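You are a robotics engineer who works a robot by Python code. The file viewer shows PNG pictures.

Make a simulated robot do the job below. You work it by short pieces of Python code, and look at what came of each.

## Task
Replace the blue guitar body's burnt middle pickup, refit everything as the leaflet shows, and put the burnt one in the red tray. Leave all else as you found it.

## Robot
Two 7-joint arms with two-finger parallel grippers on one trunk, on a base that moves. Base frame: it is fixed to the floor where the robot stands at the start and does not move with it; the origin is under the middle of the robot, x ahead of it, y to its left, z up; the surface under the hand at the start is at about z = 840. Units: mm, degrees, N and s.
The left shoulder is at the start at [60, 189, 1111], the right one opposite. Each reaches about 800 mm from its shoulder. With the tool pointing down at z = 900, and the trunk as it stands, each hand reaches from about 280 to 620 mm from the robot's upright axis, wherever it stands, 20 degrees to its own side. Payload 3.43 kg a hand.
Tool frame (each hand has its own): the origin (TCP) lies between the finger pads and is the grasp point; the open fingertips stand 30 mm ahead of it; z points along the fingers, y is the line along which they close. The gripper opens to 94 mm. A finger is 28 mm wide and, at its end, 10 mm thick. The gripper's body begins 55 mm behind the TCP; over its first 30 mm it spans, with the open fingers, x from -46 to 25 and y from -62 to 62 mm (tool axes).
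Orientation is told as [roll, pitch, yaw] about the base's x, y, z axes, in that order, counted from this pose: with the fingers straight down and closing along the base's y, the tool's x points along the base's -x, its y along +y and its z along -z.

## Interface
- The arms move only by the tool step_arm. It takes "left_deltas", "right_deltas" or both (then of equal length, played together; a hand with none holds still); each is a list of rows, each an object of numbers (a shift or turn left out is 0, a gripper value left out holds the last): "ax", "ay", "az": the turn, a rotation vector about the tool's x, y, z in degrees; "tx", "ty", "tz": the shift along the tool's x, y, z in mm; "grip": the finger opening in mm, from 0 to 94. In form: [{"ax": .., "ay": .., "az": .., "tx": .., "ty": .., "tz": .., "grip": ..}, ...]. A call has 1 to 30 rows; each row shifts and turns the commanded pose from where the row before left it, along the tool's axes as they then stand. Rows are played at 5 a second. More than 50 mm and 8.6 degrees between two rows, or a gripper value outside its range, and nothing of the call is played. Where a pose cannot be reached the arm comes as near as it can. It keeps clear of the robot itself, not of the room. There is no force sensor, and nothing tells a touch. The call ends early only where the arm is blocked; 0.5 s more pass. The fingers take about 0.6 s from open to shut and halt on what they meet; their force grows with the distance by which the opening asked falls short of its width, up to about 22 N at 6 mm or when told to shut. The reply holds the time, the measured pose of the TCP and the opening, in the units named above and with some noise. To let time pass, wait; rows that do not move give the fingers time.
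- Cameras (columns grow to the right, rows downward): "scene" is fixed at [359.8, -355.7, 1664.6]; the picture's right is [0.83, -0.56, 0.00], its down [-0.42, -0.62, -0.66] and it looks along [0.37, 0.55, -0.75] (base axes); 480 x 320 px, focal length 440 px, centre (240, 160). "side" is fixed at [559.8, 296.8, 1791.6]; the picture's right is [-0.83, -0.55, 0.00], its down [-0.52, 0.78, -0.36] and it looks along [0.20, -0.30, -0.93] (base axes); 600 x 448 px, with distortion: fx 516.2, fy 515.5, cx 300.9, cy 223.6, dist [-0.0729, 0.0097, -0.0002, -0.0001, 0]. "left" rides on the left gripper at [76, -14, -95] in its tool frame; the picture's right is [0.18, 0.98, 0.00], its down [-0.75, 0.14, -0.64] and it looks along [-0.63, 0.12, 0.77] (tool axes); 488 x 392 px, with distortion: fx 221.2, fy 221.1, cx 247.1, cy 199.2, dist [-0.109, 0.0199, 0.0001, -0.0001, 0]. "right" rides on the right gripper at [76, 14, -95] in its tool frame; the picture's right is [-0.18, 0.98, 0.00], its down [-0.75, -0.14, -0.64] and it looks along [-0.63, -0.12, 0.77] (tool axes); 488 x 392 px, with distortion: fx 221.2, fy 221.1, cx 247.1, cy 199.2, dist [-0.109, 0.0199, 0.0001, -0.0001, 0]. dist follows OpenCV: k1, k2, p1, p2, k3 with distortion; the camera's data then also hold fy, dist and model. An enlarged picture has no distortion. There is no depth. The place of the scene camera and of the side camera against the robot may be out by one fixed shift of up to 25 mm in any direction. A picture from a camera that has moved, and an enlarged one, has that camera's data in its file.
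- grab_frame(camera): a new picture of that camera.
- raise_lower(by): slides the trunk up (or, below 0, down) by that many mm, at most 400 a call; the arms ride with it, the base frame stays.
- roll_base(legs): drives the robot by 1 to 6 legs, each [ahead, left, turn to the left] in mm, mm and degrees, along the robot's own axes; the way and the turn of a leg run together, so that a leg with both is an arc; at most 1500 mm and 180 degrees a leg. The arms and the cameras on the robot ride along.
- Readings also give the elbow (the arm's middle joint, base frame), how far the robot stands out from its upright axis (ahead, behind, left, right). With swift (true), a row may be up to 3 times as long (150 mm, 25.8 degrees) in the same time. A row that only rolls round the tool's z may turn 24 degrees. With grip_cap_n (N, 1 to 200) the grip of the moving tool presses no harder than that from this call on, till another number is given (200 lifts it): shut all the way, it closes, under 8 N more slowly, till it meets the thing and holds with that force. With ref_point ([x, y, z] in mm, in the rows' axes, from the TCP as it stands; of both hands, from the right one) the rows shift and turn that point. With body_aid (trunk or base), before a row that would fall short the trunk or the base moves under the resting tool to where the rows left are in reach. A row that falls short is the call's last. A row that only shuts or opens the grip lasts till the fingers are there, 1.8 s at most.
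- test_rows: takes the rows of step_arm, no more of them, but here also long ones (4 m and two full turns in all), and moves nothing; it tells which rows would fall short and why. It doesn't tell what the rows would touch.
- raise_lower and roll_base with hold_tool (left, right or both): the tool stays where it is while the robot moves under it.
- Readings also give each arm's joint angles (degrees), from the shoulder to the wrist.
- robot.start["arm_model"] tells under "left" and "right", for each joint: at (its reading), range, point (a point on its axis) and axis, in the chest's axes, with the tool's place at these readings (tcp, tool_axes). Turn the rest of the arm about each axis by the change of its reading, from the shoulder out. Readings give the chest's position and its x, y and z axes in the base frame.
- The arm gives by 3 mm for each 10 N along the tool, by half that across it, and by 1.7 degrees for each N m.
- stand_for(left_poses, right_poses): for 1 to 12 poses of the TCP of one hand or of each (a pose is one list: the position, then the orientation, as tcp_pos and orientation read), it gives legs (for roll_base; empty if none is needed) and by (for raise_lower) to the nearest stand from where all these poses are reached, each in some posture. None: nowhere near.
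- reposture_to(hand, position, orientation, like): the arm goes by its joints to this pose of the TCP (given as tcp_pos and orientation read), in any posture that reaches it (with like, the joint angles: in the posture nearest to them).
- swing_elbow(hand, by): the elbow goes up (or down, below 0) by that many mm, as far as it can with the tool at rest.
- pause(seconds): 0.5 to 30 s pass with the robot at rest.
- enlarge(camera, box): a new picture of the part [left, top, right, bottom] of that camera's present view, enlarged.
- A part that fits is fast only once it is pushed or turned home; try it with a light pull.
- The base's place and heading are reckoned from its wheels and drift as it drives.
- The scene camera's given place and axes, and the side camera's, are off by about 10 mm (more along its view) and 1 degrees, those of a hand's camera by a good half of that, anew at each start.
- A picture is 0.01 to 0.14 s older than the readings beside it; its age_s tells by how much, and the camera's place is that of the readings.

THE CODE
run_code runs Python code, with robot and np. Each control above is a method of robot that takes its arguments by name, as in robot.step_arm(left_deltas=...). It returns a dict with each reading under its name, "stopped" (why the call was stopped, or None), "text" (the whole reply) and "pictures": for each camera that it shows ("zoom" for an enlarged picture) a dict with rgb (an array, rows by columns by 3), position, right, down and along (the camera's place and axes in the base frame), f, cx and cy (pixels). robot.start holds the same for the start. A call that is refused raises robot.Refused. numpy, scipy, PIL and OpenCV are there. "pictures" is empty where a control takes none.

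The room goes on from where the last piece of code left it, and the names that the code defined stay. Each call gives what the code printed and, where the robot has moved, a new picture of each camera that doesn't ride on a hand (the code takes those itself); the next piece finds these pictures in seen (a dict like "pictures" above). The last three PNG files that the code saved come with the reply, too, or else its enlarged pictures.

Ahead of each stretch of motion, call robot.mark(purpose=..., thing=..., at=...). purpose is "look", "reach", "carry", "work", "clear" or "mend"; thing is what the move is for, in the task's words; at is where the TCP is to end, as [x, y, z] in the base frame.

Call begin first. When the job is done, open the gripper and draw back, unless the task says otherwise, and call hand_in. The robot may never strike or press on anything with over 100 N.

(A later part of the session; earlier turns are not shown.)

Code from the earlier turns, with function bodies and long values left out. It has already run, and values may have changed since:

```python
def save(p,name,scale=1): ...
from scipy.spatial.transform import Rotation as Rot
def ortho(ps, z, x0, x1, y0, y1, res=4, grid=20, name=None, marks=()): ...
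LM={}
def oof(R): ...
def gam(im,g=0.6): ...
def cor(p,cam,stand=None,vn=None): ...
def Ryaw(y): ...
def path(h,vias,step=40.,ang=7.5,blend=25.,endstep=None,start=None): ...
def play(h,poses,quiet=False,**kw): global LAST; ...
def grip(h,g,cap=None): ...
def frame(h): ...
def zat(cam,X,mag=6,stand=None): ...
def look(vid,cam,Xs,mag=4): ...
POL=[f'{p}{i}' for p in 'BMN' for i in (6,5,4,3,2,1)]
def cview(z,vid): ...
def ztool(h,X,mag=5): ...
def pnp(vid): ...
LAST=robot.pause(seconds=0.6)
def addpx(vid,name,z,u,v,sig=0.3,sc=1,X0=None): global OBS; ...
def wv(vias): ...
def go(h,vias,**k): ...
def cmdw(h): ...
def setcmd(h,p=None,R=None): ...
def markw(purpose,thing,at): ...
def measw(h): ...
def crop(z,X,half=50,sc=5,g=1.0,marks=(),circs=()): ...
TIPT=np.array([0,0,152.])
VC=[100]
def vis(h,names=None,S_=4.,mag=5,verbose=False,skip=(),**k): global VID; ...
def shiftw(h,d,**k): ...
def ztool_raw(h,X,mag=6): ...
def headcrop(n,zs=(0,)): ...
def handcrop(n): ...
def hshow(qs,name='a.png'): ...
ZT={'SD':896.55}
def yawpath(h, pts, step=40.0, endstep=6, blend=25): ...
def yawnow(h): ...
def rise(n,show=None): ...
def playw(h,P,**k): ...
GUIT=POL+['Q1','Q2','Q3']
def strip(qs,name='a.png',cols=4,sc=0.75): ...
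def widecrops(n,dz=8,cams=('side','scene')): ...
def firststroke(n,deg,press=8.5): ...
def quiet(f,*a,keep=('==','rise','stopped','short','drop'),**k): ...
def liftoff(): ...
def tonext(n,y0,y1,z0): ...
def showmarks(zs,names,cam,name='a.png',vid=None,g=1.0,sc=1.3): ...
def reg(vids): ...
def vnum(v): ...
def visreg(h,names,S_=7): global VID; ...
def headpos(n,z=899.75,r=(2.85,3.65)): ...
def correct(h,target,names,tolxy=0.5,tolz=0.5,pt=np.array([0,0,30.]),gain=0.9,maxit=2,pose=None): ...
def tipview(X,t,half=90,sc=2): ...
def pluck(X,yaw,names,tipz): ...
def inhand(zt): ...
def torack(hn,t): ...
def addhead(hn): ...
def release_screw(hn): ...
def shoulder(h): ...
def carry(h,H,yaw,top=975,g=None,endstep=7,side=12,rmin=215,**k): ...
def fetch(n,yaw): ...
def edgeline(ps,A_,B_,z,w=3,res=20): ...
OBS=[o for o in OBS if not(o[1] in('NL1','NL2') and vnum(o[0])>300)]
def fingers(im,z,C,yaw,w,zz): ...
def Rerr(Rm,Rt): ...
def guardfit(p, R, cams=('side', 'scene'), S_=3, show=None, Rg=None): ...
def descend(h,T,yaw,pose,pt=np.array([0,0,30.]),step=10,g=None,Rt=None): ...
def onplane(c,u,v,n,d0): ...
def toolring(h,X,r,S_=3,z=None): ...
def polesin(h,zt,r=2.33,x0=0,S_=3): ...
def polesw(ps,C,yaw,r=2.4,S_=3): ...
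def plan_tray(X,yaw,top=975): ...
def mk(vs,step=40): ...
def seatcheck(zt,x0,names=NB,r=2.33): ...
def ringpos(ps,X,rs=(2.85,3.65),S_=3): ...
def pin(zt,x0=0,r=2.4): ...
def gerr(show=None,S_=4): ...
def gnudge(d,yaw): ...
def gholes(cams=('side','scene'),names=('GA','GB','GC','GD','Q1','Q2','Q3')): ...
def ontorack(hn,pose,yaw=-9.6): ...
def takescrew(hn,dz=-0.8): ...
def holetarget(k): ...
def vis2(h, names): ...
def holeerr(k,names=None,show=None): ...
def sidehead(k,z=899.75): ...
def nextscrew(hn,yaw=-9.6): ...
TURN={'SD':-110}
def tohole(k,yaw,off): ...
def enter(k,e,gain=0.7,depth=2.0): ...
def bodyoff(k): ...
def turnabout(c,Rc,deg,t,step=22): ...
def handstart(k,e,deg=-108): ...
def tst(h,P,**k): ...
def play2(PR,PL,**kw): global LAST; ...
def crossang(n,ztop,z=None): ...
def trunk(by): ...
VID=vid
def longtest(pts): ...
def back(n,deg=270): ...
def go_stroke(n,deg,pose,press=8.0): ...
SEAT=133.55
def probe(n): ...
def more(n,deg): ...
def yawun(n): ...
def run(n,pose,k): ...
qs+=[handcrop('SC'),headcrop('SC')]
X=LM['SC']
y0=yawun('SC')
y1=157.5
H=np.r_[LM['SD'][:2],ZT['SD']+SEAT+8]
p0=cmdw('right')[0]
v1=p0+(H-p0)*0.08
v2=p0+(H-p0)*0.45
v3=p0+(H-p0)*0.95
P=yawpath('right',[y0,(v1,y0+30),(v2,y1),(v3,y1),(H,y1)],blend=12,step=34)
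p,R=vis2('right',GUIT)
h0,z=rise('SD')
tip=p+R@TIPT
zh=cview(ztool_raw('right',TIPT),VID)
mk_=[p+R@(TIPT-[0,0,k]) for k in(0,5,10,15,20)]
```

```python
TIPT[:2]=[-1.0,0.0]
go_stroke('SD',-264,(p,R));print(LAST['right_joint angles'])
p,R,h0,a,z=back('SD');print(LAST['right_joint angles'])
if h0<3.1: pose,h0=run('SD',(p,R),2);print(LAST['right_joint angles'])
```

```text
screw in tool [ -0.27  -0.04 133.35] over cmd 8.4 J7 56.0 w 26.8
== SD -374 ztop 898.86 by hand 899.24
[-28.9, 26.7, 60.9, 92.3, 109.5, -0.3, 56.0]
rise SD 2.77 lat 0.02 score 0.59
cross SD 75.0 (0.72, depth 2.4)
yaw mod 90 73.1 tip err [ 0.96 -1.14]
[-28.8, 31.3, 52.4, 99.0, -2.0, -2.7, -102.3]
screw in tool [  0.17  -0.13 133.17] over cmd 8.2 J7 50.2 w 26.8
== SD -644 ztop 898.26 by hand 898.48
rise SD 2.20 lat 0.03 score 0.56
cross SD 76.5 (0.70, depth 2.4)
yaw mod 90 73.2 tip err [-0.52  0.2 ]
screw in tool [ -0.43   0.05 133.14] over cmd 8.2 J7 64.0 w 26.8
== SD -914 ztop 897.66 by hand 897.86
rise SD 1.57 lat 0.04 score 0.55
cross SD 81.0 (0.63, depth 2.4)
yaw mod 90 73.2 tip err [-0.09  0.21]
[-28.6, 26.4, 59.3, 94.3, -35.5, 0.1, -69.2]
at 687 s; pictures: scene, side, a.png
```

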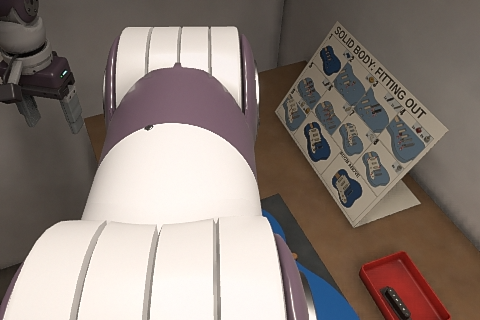

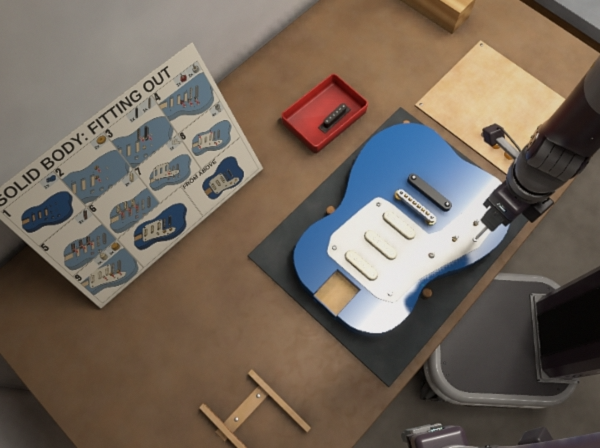

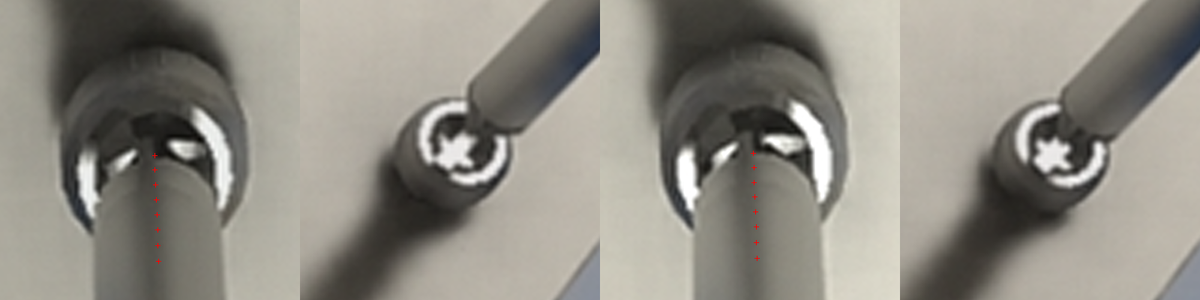

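```python
pose,h0=run('SD',pose,2)
if 0.05<h0<0.7:
    go_stroke('SD',-270,pose,press=9);probe('SD');qs=[handcrop('SD')];print(LAST['right_joint angles'])
    p,R,h0,a,z=back('SD',180);qs.append(crop(z,LM['SD'],half=40,sc=5));print(LAST['right_joint angles'])
    go_stroke('SD',-122,(p,R),press=9.5);probe('SD');qs+=[handcrop('SD'),headcrop('SD')];print(LAST['right_joint angles'])
    strip(qs,'b.png',sc=1)
```

```text
screw in tool [ -0.48   0.1  133.44] over cmd 8.5 J7 69.0 w 26.8
== SD -1184 ztop 897.06 by hand 897.55
rise SD 1.02 lat 0.03 score 0.57
cross SD 75.0 (0.70, depth 2.4)
yaw mod 90 73.3 tip err [0.16 0.45]
screw in tool [ -0.25  -0.16 133.32] over cmd 8.4 J7 71.0 w 26.8
== SD -1454 ztop 896.46 by hand 896.83
rise SD 0.38 lat 0.02 score 0.56
cross SD 78.0 (0.68, depth 2.4)
yaw mod 90 73.4 tip err [0.26 0.68]
screw in tool [ -0.59  -0.12 133.09] over cmd 9.1 J7 83.2 w 26.8
== SD -1724 ztop 895.86 by hand 896.00
== SD -1724 yaw -106.5 cmd yaw -106.5 by hand 896.00 over 9.1 rise -0.03 w 26.8 J7 83.2 n 3
[-28.7, 28.0, 60.1, 92.1, 82.0, -0.2, 83.2]
rise SD -0.36 lat 0.02 score 0.47
cross SD 78.0 (0.65, depth 2.4)
yaw mod 90 73.4 tip err [-0.04 -0.43]
[-28.6, 30.5, 55.8, 96.0, -1.9, -2.3, -12.9]
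tip err [-0.04 -0.43] gap 2.7 dz -0.9
t: 710.8
left_tcp_pos: [429.8, 267.3, 1180.9]
left_orientation: [-0.1, 0.4, 43.7]
left_gripper_width: 69.6
left_joint angles: [18.8, 18.5, 51.8, 68.2, 0.1, 41.8, -3.9]
left_elbow: [288.2, 111.2, 1565.8]
right_tcp_pos: [473.1, -147.8, 1029.7]
right_orientation: [-0.2, -0.1, -42.1]
right_gripper_width: 26.9
right_joint angles: [-28.7, 27.1, 61.2, 91.9, 54.1, -0.1, 45.2]
right_elbow: [452.9, -178.2, 1504.6]
right joints allow a turn about the tool's z of: [230.0, -360.0]
trunk travel left (down, up): [-967.0, 23.0]
robot x, y, heading: [184.9, -239.6, 28.3]
stands out: [508.0, 242.0, 377.0, 276.0]
chest position: [185.6, -233.8, 1393.8]
chest axes: [[0.8782, 0.4784, -0.0017], [-0.4784, 0.8782, -0.0011], [0.001, 0.0018, 1.0]]
stopped in row 10 (right hand): the arm was blocked; the commanded pose is now the measured one

Traceback (most recent call last):
  File "code71", line 6, in quiet
    with contextlib.redirect_stdout(b): r=f(*a,**k)
                                          ~^^^^^^^^
  File "code67", line 9, in seat_turn
    playw('right',[(a,Rc),(b,Rc),(c,Rc),(c,Rc)]+turnrows(c,Rc,deg,0.8*deg/360 if rise_ is None else rise_,R@np.r_[TIPT[:2],0],step),quiet=True)
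    ~~~~~^^^^^^^^^^^^^^^^^^^^^^^^^^^^^^^^^^^^^^^^^^^^^^^^^^^^^^^^^^^^^^^^^^^^^^^^^^^^^^^^^^^^^^^^^^^^^^^^^^^^^^^^^^^^^^^^^^^^^^^^^^^^^^^^^^^^^^
  File "code66", line 6, in playw
    def playw(h,P,**k): return play(h,[(w2s(q[0]),Rs(q[1]),q[2] if len(q)>2 else None) for q in P],**k)
                               ~~~~^^^^^^^^^^^^^^^^^^^^^^^^^^^^^^^^^^^^^^^^^^^^^^^^^^^^^^^^^^^^^^^^^^^^
  File "code19", line 41, in play
    print(r['text']);raise RuntimeError('stopped')
                     ^^^^^^^^^^^^^^^^^^^^^^^^^^^^^
RuntimeError: stopped
at 711 s; pictures: scene, side, a.png
```

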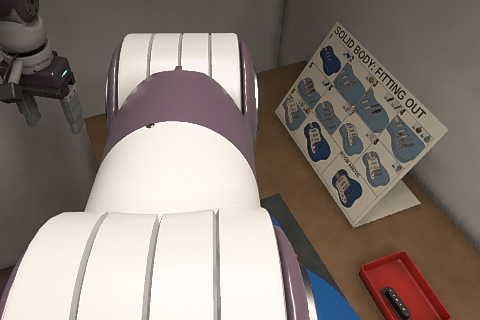

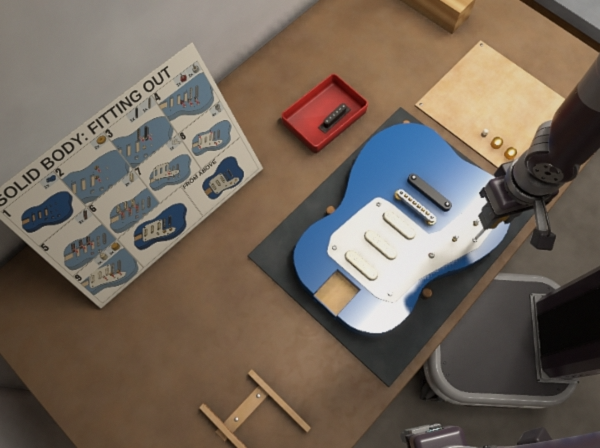

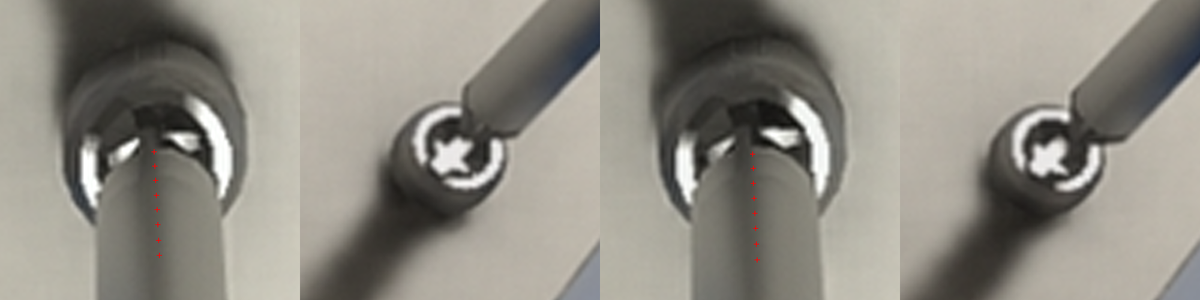

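```python
pm,Rm=measw('right');setcmd('right',pm,Rm);TURN['SD']-=114;ZT['SD']=895.6
probe('SD');qs=[handcrop('SD'),headcrop('SD')];strip(qs,cols=2,sc=1.3)
```

```text
== SD -1838 yaw -40.8 cmd yaw -40.8 by hand 896.99 over 1.1 rise -0.22 w 26.9 J7 45.2 n 21
at 711 s; pictures: a.png
```

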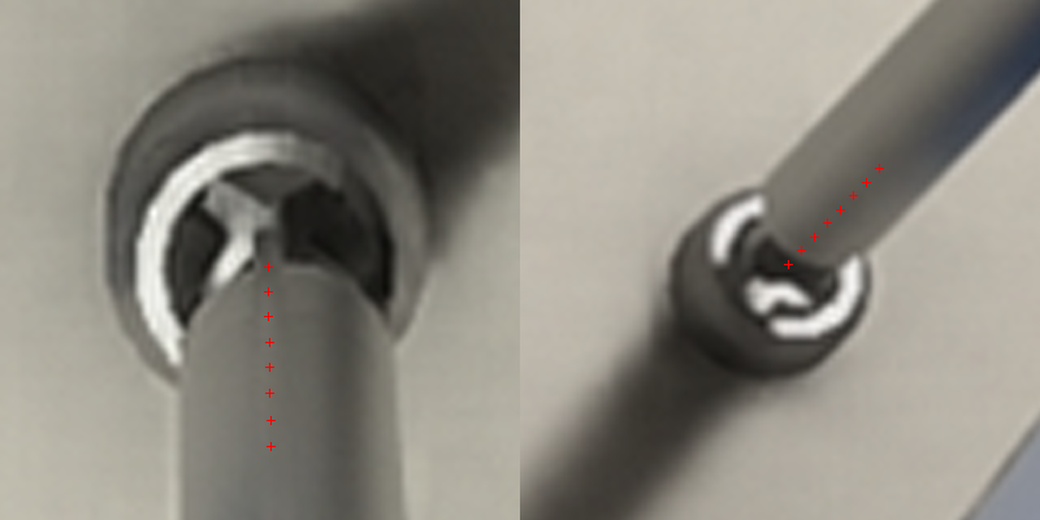

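```python
HYH=np.array([787.5,-647.8,1075.]);markw('carry','hand screwdriver',[787.5,-647.8,981.5])
pc,Rc=cmdw('right');y0=yawnow('right')
P=path('right',wv([(pc+[0,0,8],y0),(pc+[0,0,26],y0+16)]),step=10,endstep=10,blend=4);play('right',P)
crossang('SD',895.6);rise('SD')
pc=cmdw('right')[0];y0=yawnow('right');cands={}
for name,vs in dict(straight=[(pc+(HYH-pc)*0.15+[0,0,12],-8.8),(HYH,-8.8)],
                    out=[([560,-210,1070],-8.8),([700,-420,1078],-8.8),(HYH,-8.8)],
                    out2=[([600,-180,1070],-8.8),([730,-400,1078],-8.8),(HYH,-8.8)]).items():
    cands[name]=path('right',wv(vs),blend=50,endstep=8);print(name,end=' ');tst('right',cands[name])
```

```text
t 712.1 right pos [ 472.7 -148.  1054.2] err [ 0.16 -0.39 -1.19] ori [0.4, -0.3, -25.8] cmd [  0.     0.   -26.12] w 26.9 q [-28.9, 24.8, 55.8, 99.2, 46.1, -0.4, 37.1]
cross SD 84.0 (0.68, depth 2.0)
rise SD -0.42 lat 0.02 score 0.83
straight 17 every row is in reach
out 17 every row is in reach
out2 18 every row is in reach
at 712 s; pictures: scene, side, 4184_zoom.png, 4186_zoom.png
```

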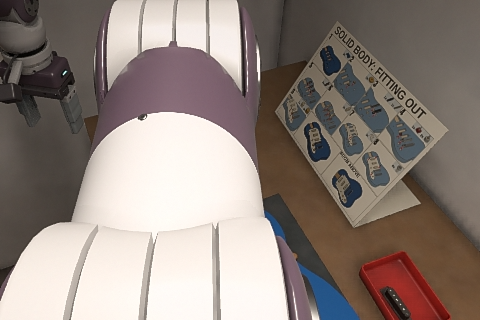

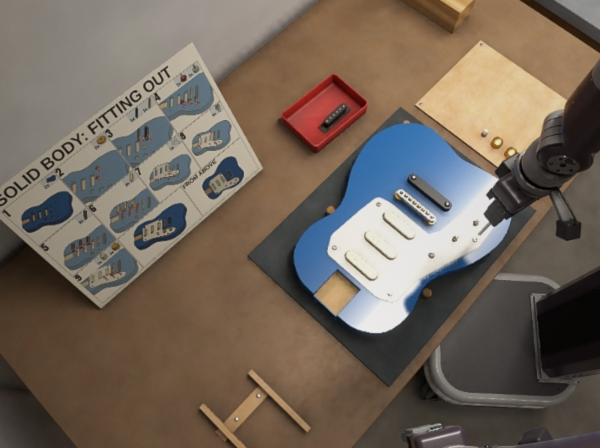

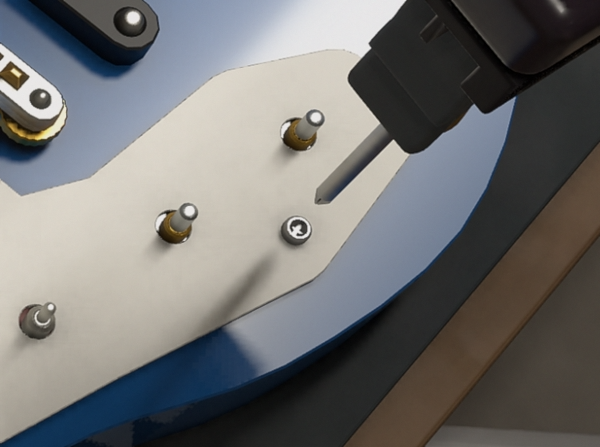

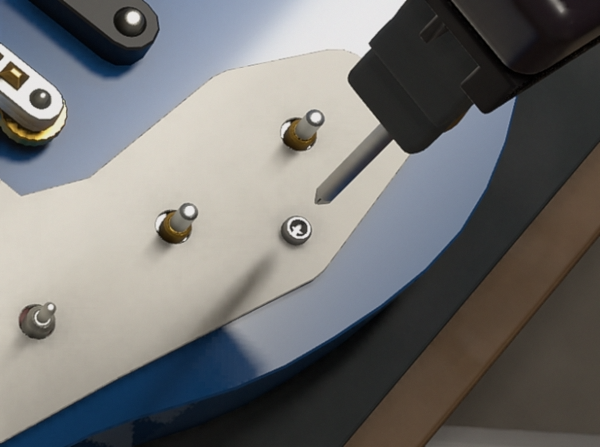

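```python
HYH=np.array([788.,-648.5,1062.])
P=path('right',wv([(pc+[15,-8,14],-20),([560,-210,1072],-8.8),([700,-420,1078],-8.8),(HYH+[-8,22,14],-8.8),(HYH,-8.8)]),blend=45,endstep=7)
if tst('right',P): play('right',P)
VC[0]+=1;vid='r%d'%(VC[0]+200);zs=look(vid,'right',['BK1','BK2','HY'],mag=4)
pm,Rm=measw('right')
showmarks(zs,['BK1','BK2','BK3','BK4','HY',pm+Rm@TIPT],'right',name='a.png',sc=1.5);print(vid,len(zs),pm)
```

```text
18 every row is in reach
t 716.7 right pos [ 779.2 -661.1 1061.9] err [ 4.07  0.69 -0.1 ] ori [-0.2, -0.1, -10.0] cmd [  0.     0.   -10.14] w 26.9 q [61.3, 74.9, 3.4, 56.6, 0.1, 44.8, -22.8]
r675 3 [ 791.47 -647.9  1061.86]
at 717 s; pictures: scene, side, a.png
```

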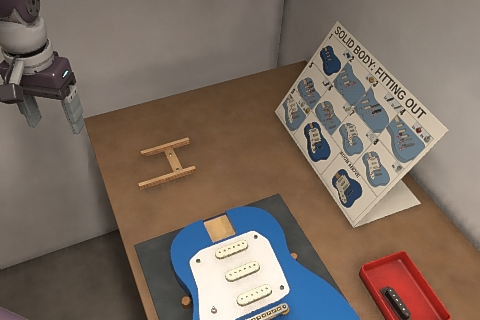

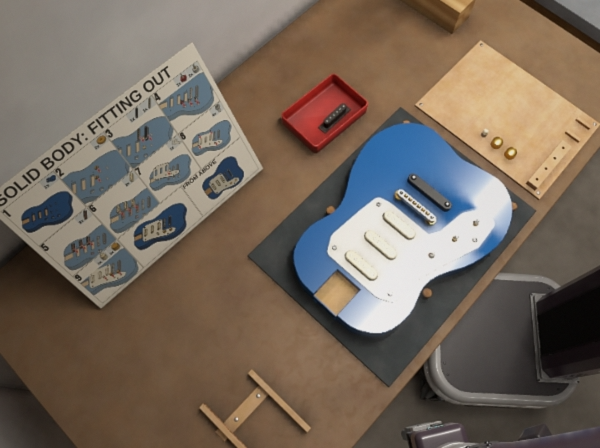

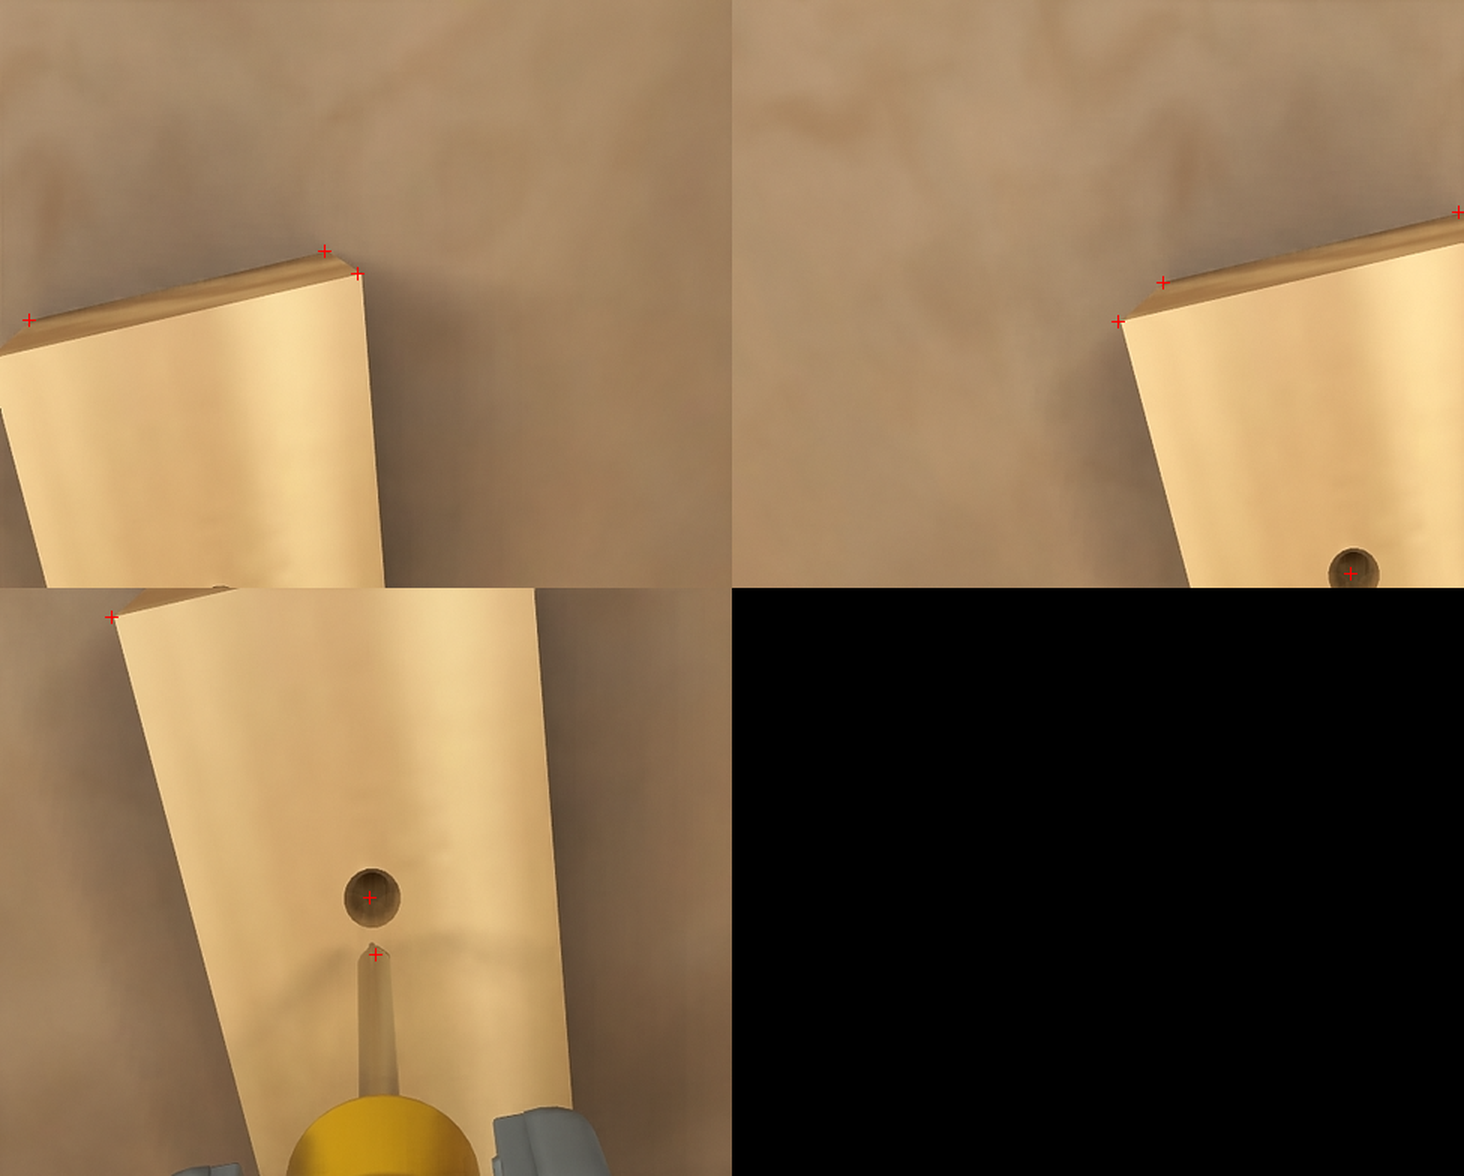

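```python
for n,k,(u,v) in(('BK1',0,(361,274)),('BK3',0,(326,252)),('BK2',1,(1121.5-732,322)),('BK4',1,(1165-732,283)),('HY',2,(372.5,898-588))): addpx(vid,n,zs[k],u,v,0.4,1.5)
VID=vid;p,R=pnp(vid);tip=p+R@[-0.6,-0.4,135.5];e=LM['HY']-tip;print(e)
setcmd('right',pm+[1,0,-1]);pc,Rc=cmdw('right')
go('right',[(pc+[e[0],e[1],-7],Rc),(pc+[e[0],e[1],e[2]+3],Rc)],step=8,endstep=5,blend=4)
z=cor(zat('right',LM['HY'],6),'right');pm,Rm=measw('right');save(crop(z,LM['HY'],half=80,sc=4,circs=[(LM['HY'],5.5)],marks=[pm+Rm@[-0.6,-0.4,135.5]]),'a.png');print(LM['HY']-(pm+Rm@[-0.6,-0.4,135.5]))
```

```text
r675 5 rms 0.27 vn [-0.42  0.02 -0.05  0.03 -0.04  0.  ] tool [ 790.66 -648.53 1061.84] [-0.05 -0.13 -8.79]
[ -3.96   1.38 -17.44]
t 717.7 right pos [ 774.7 -659.7 1046. ] err [-0.99  0.12 -0.43] ori [-0.1, -0.1, -10.0] cmd [  0.     0.   -10.14] w 26.9 q [61.4, 76.0, 4.2, 56.5, 0.1, 43.1, -22.9]
[-0.46 -0.88 -2.39]
at 718 s; pictures: scene, side, a.png
```

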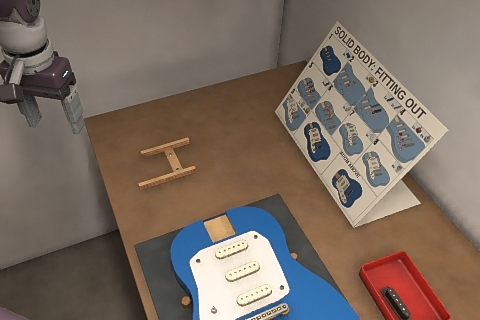

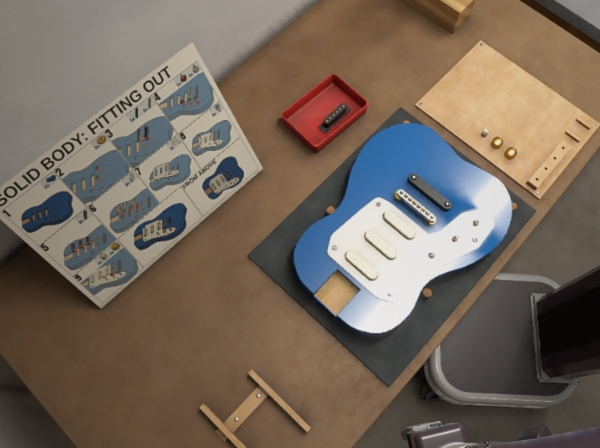

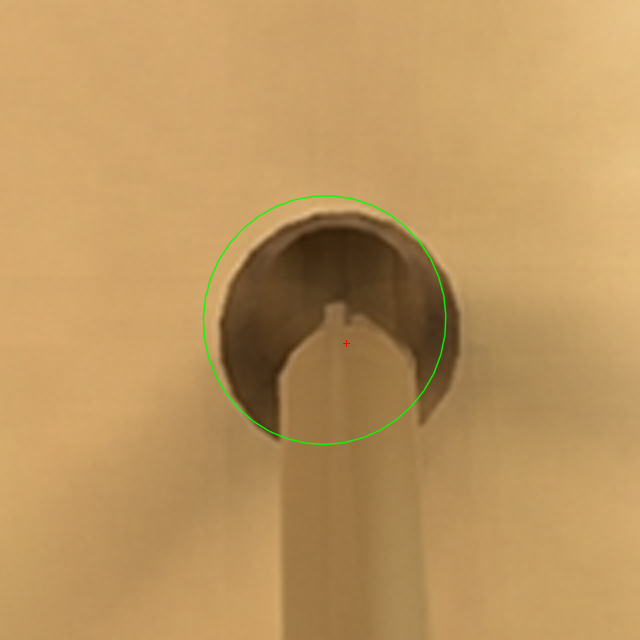

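```python
pc,Rc=cmdw('right');dz=981.5-pm[2]
go('right',[(pc+[0,-0.2,dz],Rc)],step=18,endstep=4)
pc,Rc=cmdw('right');markw('clear','hand screwdriver',pc+[0,0,105])
playw('right',[(pc,Rc,46)],quiet=True)
go('right',[(pc+[0,0,100],Rc,46)],step=30,endstep=16)
save(frame('right'),'c.png',1.5)
print({n:LM[n] for n in('K1','K2','TIP','T1','T2','T3')})
zk=cor(zat('side',[525,-385,858],6),'side')
ortho([zk],862,470,580,-415,-350,10,grid=10,name='a.png')
```

```text
t 719.1 right pos [ 773.9 -659.3  982.8] err [-1.79  0.72  1.66] ori [0.0, -0.4, -10.1] cmd [  0.     0.   -10.14] w 26.9 q [61.4, 88.2, 2.6, 46.1, 0.3, 42.6, -23.0]
t 721.2 right pos [ 773.8 -657.1 1081.3] err [-1.89  2.92  0.16] ori [0.0, -0.4, -10.0] cmd [  0.     0.   -10.14] w 45.8 q [61.2, 69.9, 5.4, 60.0, 0.2, 44.2, -22.8]
{'K1': array([ 504.41, -124.46,  911.52]), 'K2': array([ 485.34, -175.01,  911.52]), 'TIP': array([525.09, -71.87, 915.92]), 'T1': array([ 504.46, -124.24,  907.16]), 'T2': array([ 484.94, -174.13,  908.01]), 'T3': array([525.05, -71.22, 909.21])}
at 721 s; pictures: scene, side, c.png, a.png
```

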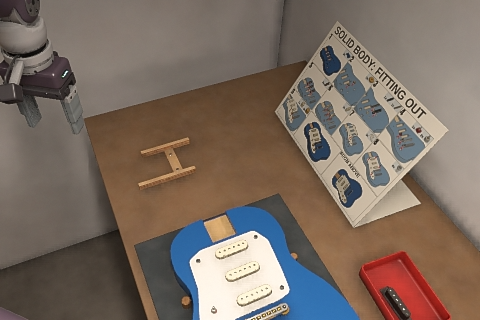

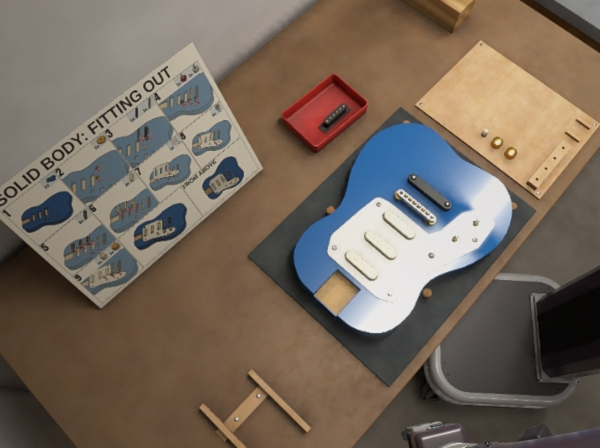

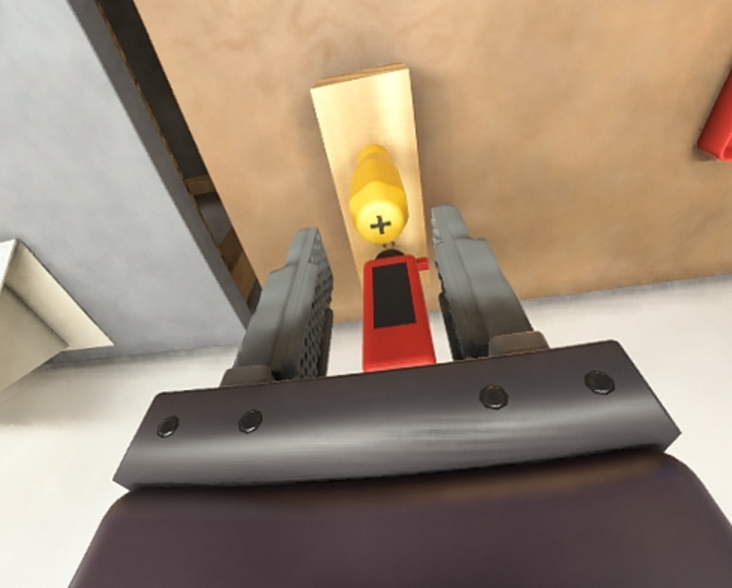

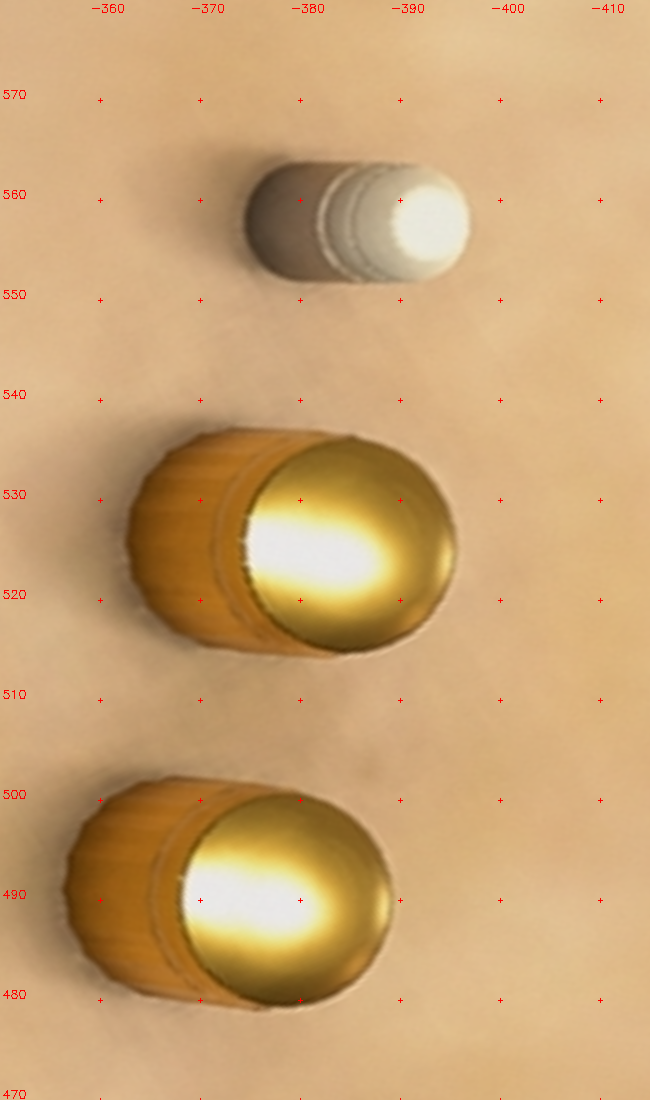

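```python
KB={'K2':np.array([490.3,-380.1,860.0]),'K1':np.array([525.4,-386.4,860.0]),'TIP':np.array([557.8,-392.9,866.])}
longtest([([520,-390,960],-10),([490,-380,915],-10),([490,-380,877],-10),([490,-380,950],-10),([487,-280,960],-15),([485,-175,950],-20),([485,-175,918],-20)])
Hk=np.r_[KB['K2'][:2],908];markw('reach','gold knob',np.r_[KB['K2'][:2],878.5])
pc=cmdw('right')[0]
P=path('right',wv([(pc+(Hk-pc)*[.22,.22,0.03],-9,44),(Hk+[22,-20,45],-10,35),(Hk,-10,34)]),blend=60,endstep=7)
if tst('right',P): play('right',P)
BN=['H1','H2','H3','H4','NL1','NL2']
p,R=vis('right',BN,verbose=True,loc=1.3)
z=cview(zat('right',KB['K2'],5),VID)
for r_ in(10.3,10.6,10.9): print(r_,ringpos([z],KB['K2'],(r_,),3))
save(crop(z,KB['K2'],half=140,sc=2,circs=[(KB['K2'],10.6),(KB['K2']-[0,0,14.9],11.3)]),'a.png');save(frame('right'),'c.png',1.5)
```

```text
every row is in reach
14 every row is in reach
t 725.6 right pos [ 480.4 -389.3  909.4] err [-3.37 -2.79  1.4 ] ori [0.1, -0.3, -11.1] cmd [  0.     0.   -11.34] w 34.2 q [34.6, 43.9, 85.6, 70.5, -0.4, -20.3, 5.3]
H1(1.10,0.78|0.35) H2(1.04,0.77|0.34) H3(0.96,0.75|0.35) H4(0.89,0.75|0.37) 
r476 4 rms 0.15 vn [-0.87 -0.52 -0.24  0.07 -0.   -0.13] tool [ 485.35 -382.59  908.95] [ 0.07 -0.25 -9.55]
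10.3 (array([0.44, 0.31]), np.float64(0.15658288710059737))
10.6 (array([0.19, 0.38]), np.float64(0.16749661015654618))
10.9 (array([-0.08,  0.33]), np.float64(0.18333037231090046))
at 726 s; pictures: scene, side, a.png, c.png
```

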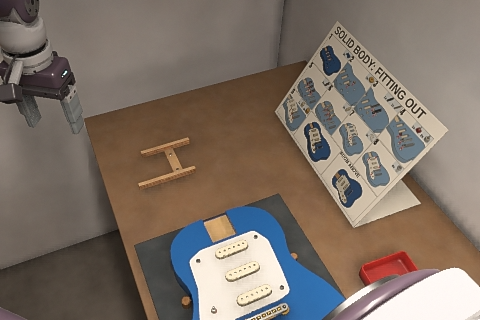

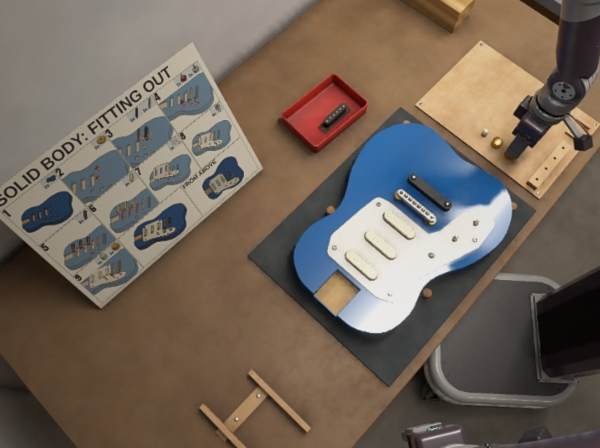

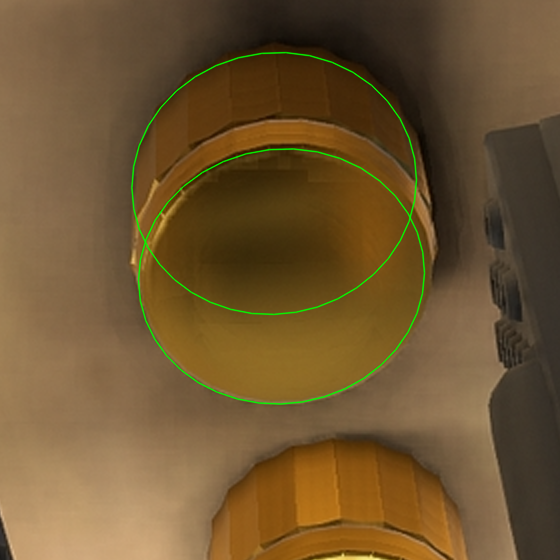

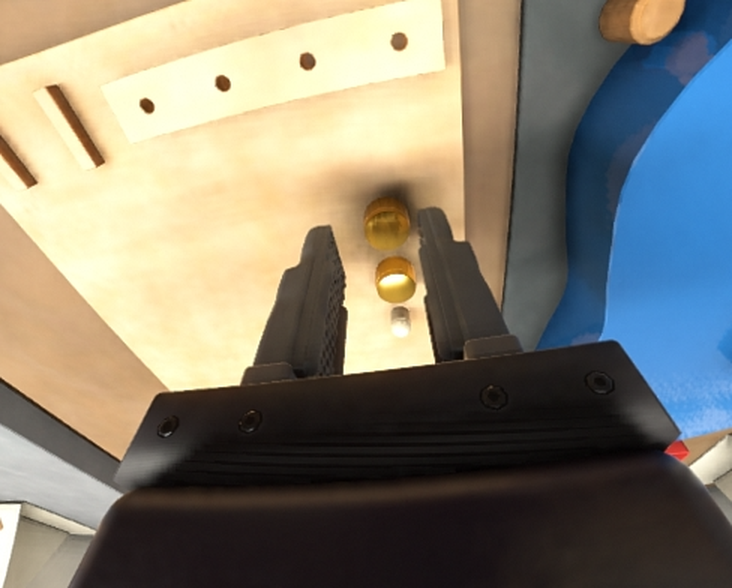

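```python
pc,Rc=cmdw('right');setcmd('right',p+[1,0,-1.5],Rot.from_euler('xyz',[0.05,-0.2,0.4],degrees=True).as_matrix()@Rc)
KB['K2']=np.array([490.1,-379.8,860.7]);KB['K1']=np.array([525.2,-386.1,860.7])
descend('right',KB['K2'],-10,(p,R),pt=np.array([0,0,18.0]),g=31)
p,R=vis2('right',BN);print(len([o for o in OBS if o[0]==VID]),p,oof(R),R.T@(KB['K2']-p))
def knobin(t,r=10.6,name='a.png',rb=11.3,hb=15.6):
    z=ztool('right',t,4);X,s=toolring('right',t,r,2.5,z);print('top ring in tool',X,'%.2f'%s)
    save(crop(z,X+[0,0,4],half=150,sc=2,g=.75,circs=[(X,r),(X+[0,0,hb],rb)]),name);return X
X=knobin(R.T@(KB['K2']-p))
```

```text
4 [ 491.24 -379.29  878.03] [ -0.01  -0.16 -10.04] [ 1.08 -0.7  17.33]
top ring in tool [ 1.23 -0.67 17.33] 0.19
at 728 s; pictures: scene, side, a.png
```

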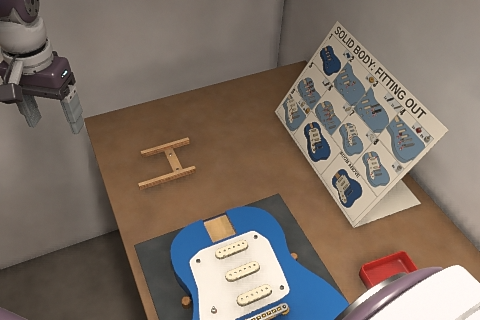

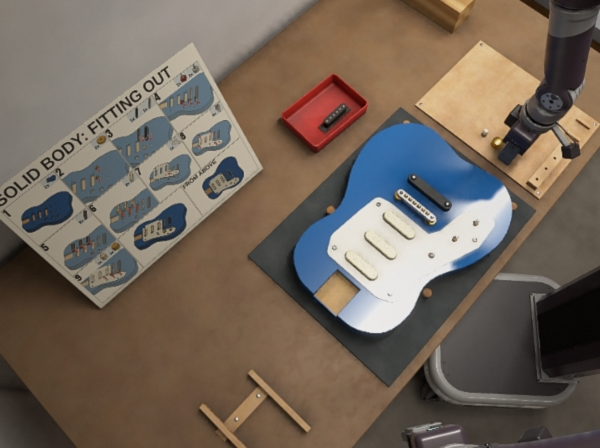

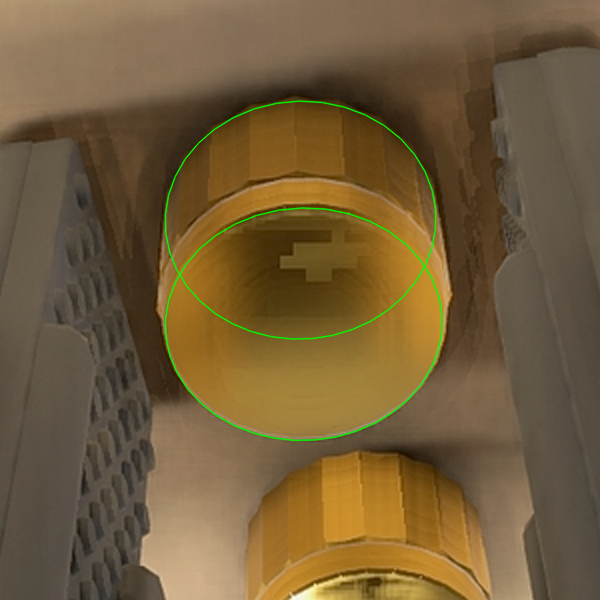

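```python
grip('right',0);p,R=vis2('right',BN);zt=p[2]-860.7
TK=knobin(np.array([1.2,0,zt]),name='b.png');TKB=TK+[0,0,15.6]
SH={'K2':np.array([485.12,-174.55,907.6]),'K1':np.array([504.26,-124.24,907.6]),'TIP':np.array([525.05,-71.6,909.2])}
def toshaft(n,yaw,tb,gap=24):
    markw('carry','gold knob' if n!='TIP' else 'switch tip',np.r_[SH[n][:2],928.7])
    H=SH[n]+[0,0,gap]-Ryaw(yaw)@tb+[1,0,-1];pc=cmdw('right')[0];y0=yawnow('right')
    v1=pc+(H-pc)*0.06;v1[2]=935;v2=pc+(H-pc)*0.35;v2[2]=H[2]+3;v3=pc+(H-pc)*0.8;v3[2]=H[2]+4
    P=path('right',wv([(pc+[0,0,24],y0),(v1,y0+(yaw-y0)*.2),(v2,yaw),(v3,yaw),(H,yaw)]),blend=25,endstep=7)
    if not tst('right',P): raise RuntimeError('reach')
    play('right',P)
toshaft('K2',-20,TKB)
KN=POL+['Q1','Q2','Q3','H1','H2','H3','H4','NL1']
p,R=vis('right',KN,verbose=True,loc=1.3)
def shaftlook(n,r=2.9):
    X=SH[n];zh=cview(zat('right',X,6),VID);zs_=cor(zat('side',X,6),'side')
    for z in(zh,zs_): print(ringpos([z],X,(r-0.6,r),2))
    hshow([crop(z,X,half=60,sc=5,g=.8,circs=[(X,r),(X-[0,0,8],r)]) for z in(zh,zs_)])
shaftlook('K2')
```

```text
t 728.3 right pos [ 484.7 -383.4  877.1] err [ 0.12  2.83 -0.1 ] ori [0.0, -0.2, -11.5] cmd [  0.03   0.01 -11.3 ] w 21.5 q [32.9, 53.2, 83.0, 62.7, -0.2, -19.2, 7.3]
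top ring in tool [ 0.51 -0.31 16.97] 0.16
9 every row is in reach
t 731.1 right pos [ 486.3 -177.5  963.8] err [1.33 3.32 0.63] ori [0.2, -0.2, -21.2] cmd [  0.     0.   -21.34] w 21.5 q [-22.5, 34.9, 73.5, 75.1, 0.6, -3.7, 71.7]
B6(0.62,1.20|0.31) B5(0.62,1.23|0.30) B4(0.59,1.24|0.30) B3(0.61,1.26|0.32) B2(0.64,1.27|0.32) B1(0.60,1.29|0.32) M6(0.73,1.17|0.30) M5(0.71,1.19|0.32) M4(0.66,1.22|0.28) M3(0.61,1.22|0.33) M2(0.63,1.26|0.33) M1(0.66,1.28|0.33) Q1(1.12,1.49|0.28) Q2(1.04,1.52|0.27) Q3(1.18,1.26|0.24) H1(0.62,1.39|0.38) H2(0.56,1.34|0.36) H3(0.45,1.49|0.32) H4(0.39,1.53|0.31) NL1(0.66,1.52|0.30) 
r479 20 rms 0.79 vn [-1.92 -0.13 -0.07 -0.06  0.08 -0.02] tool [ 485.76 -172.29  963.36] [  0.12  -0.17 -19.86]
dropped ['Q3']
r479 19 rms 0.65 vn [-1.91 -0.07 -0.05 -0.05  0.08 -0.02] tool [ 485.79 -172.3   963.37] [  0.12  -0.16 -19.86]
(array([ 0.75, -0.58]), np.float64(0.13617719877880702))
(array([0.63, 0.7 ]), np.float64(0.11665822193510386))
at 731 s; pictures: scene, side, b.png, a.png
```

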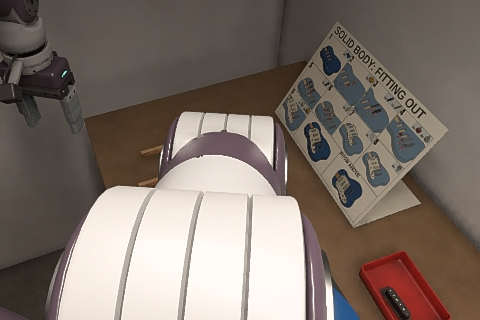

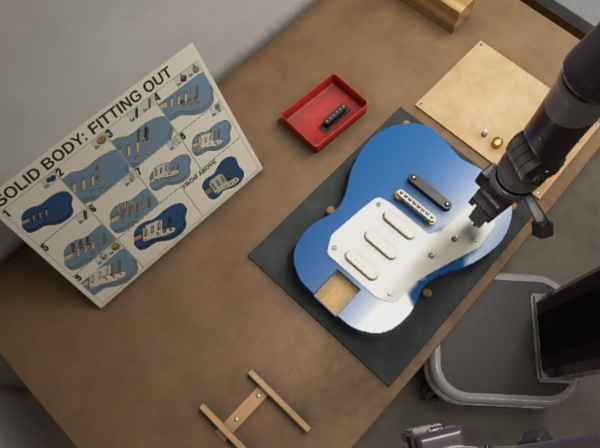

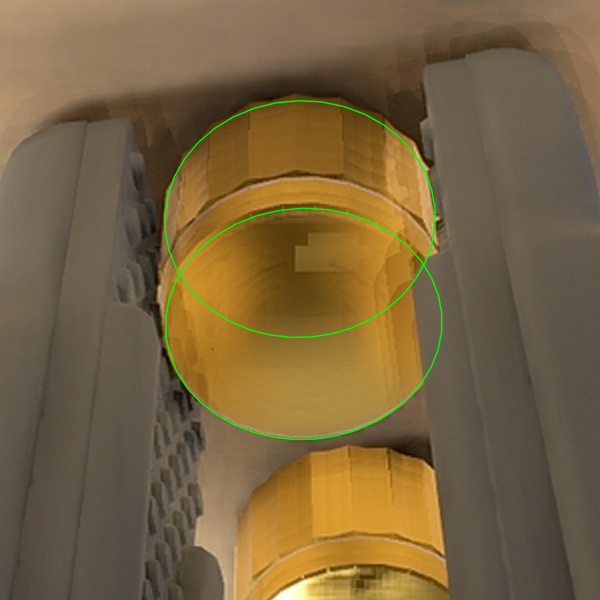

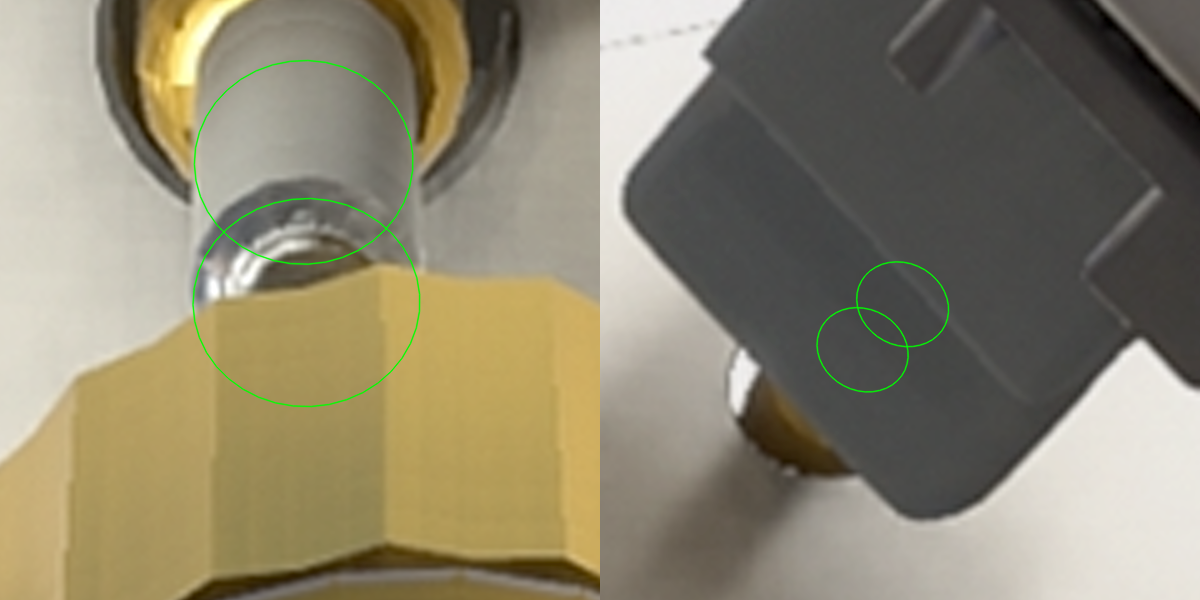

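```python
KN=POL+['H1','H2','H3','H4','NL1']
TKB=np.array([0.65,-0.25,32.6])
def overshaft(n,yaw,tb,pose):
    tg=SH[n]+[0,0,2.2];descend('right',tg,yaw,pose,pt=tb)
    for it in range(3):
        p,R=vis2('right',KN);e=tg-(p+R@tb);print('n',len([o for o in OBS if o[0]==VID]),'err',e,oof(R),'act-cmd',p-cmdw('right')[0])
        if np.hypot(*e[:2])<1.3 or it==2: return p,R,e
        shiftw('right',[e[0]*.8,e[1]*.8,0],step=4,endstep=4,quiet=True)
p,R,e=overshaft('K2',-20,TKB,(p,R))
```

```text
n 16 err [-2.49  2.01 -0.73] [ -0.03   0.08 -20.14] act-cmd [1.63 0.13 0.93]
n 11 err [ 0.55 -0.06 -1.23] [ -0.17  -0.06 -20.18] act-cmd [0.53 0.69 1.43]
at 733 s; pictures: scene, side, 4274_zoom.png, 4275_zoom.png, 4276_zoom.png
```

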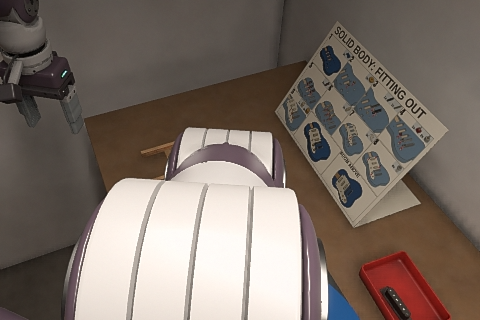

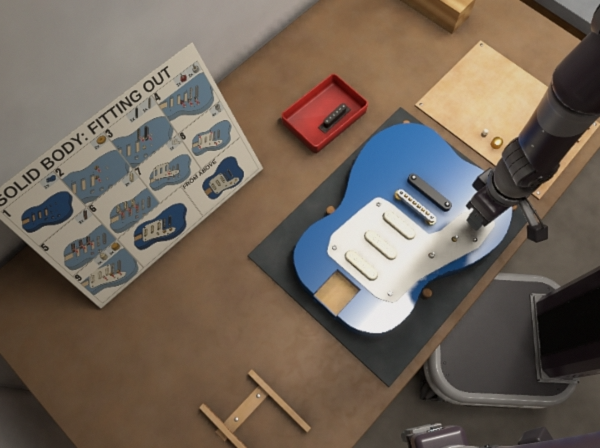

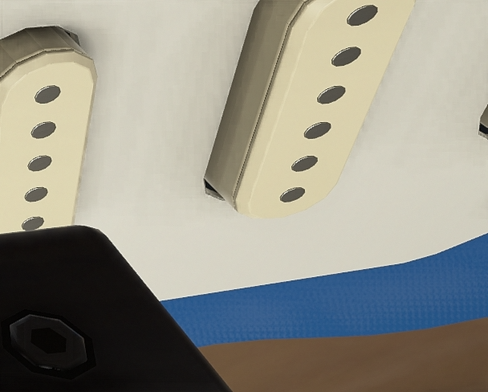

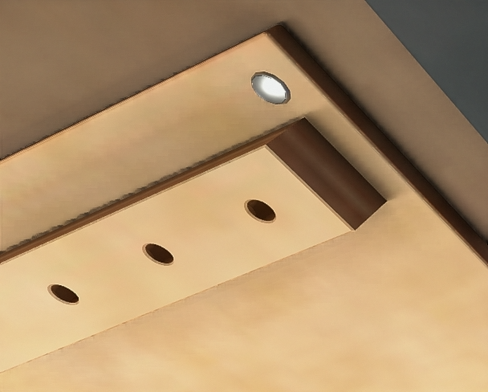

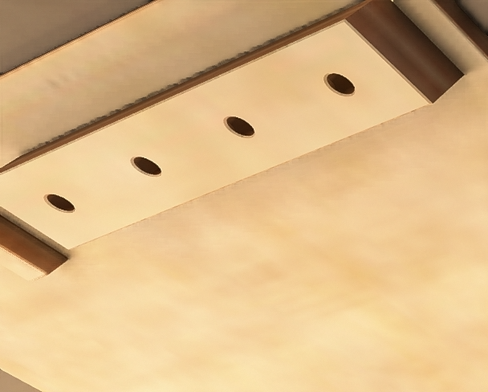

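```python
def kstate(n,tb,tk,r=10.6,rb=11.3,hb=15.6):
    p,R=vis2('right',KN);X=knobin(tk,r=r,rb=rb,hb=hb);b=p+R@tb
    print('n',len([o for o in OBS if o[0]==VID]),'bottom',b,'off axis',(b-SH[n])[:2],'act-cmd',p-cmdw('right')[0],'w',LAST['right_gripper_width']);return p,R,b
def onshaft(n,e,depth=5):
    pc,Rc=cmdw('right');dz=e[2]-2.2-depth
    playw('right',[(pc+[e[0]*.6,e[1]*.6,dz*.3],Rc),(pc+[e[0]*.6,e[1]*.6,dz*.65],Rc),(pc+[e[0]*.6,e[1]*.6,dz],Rc)],quiet=True)
markw('work','gold knob',np.r_[SH['K2'][:2],928.5])
onshaft('K2',e);p,R,b=kstate('K2',TKB,TK)
```

```text
top ring in tool [ 0.8  -0.41 16.97] 0.17
n 15 bottom [ 484.68 -174.86  901.91] off axis [-0.44 -0.31] act-cmd [0.31 0.28 0.74] w 21.5
at 734 s; pictures: scene, side, a.png
```

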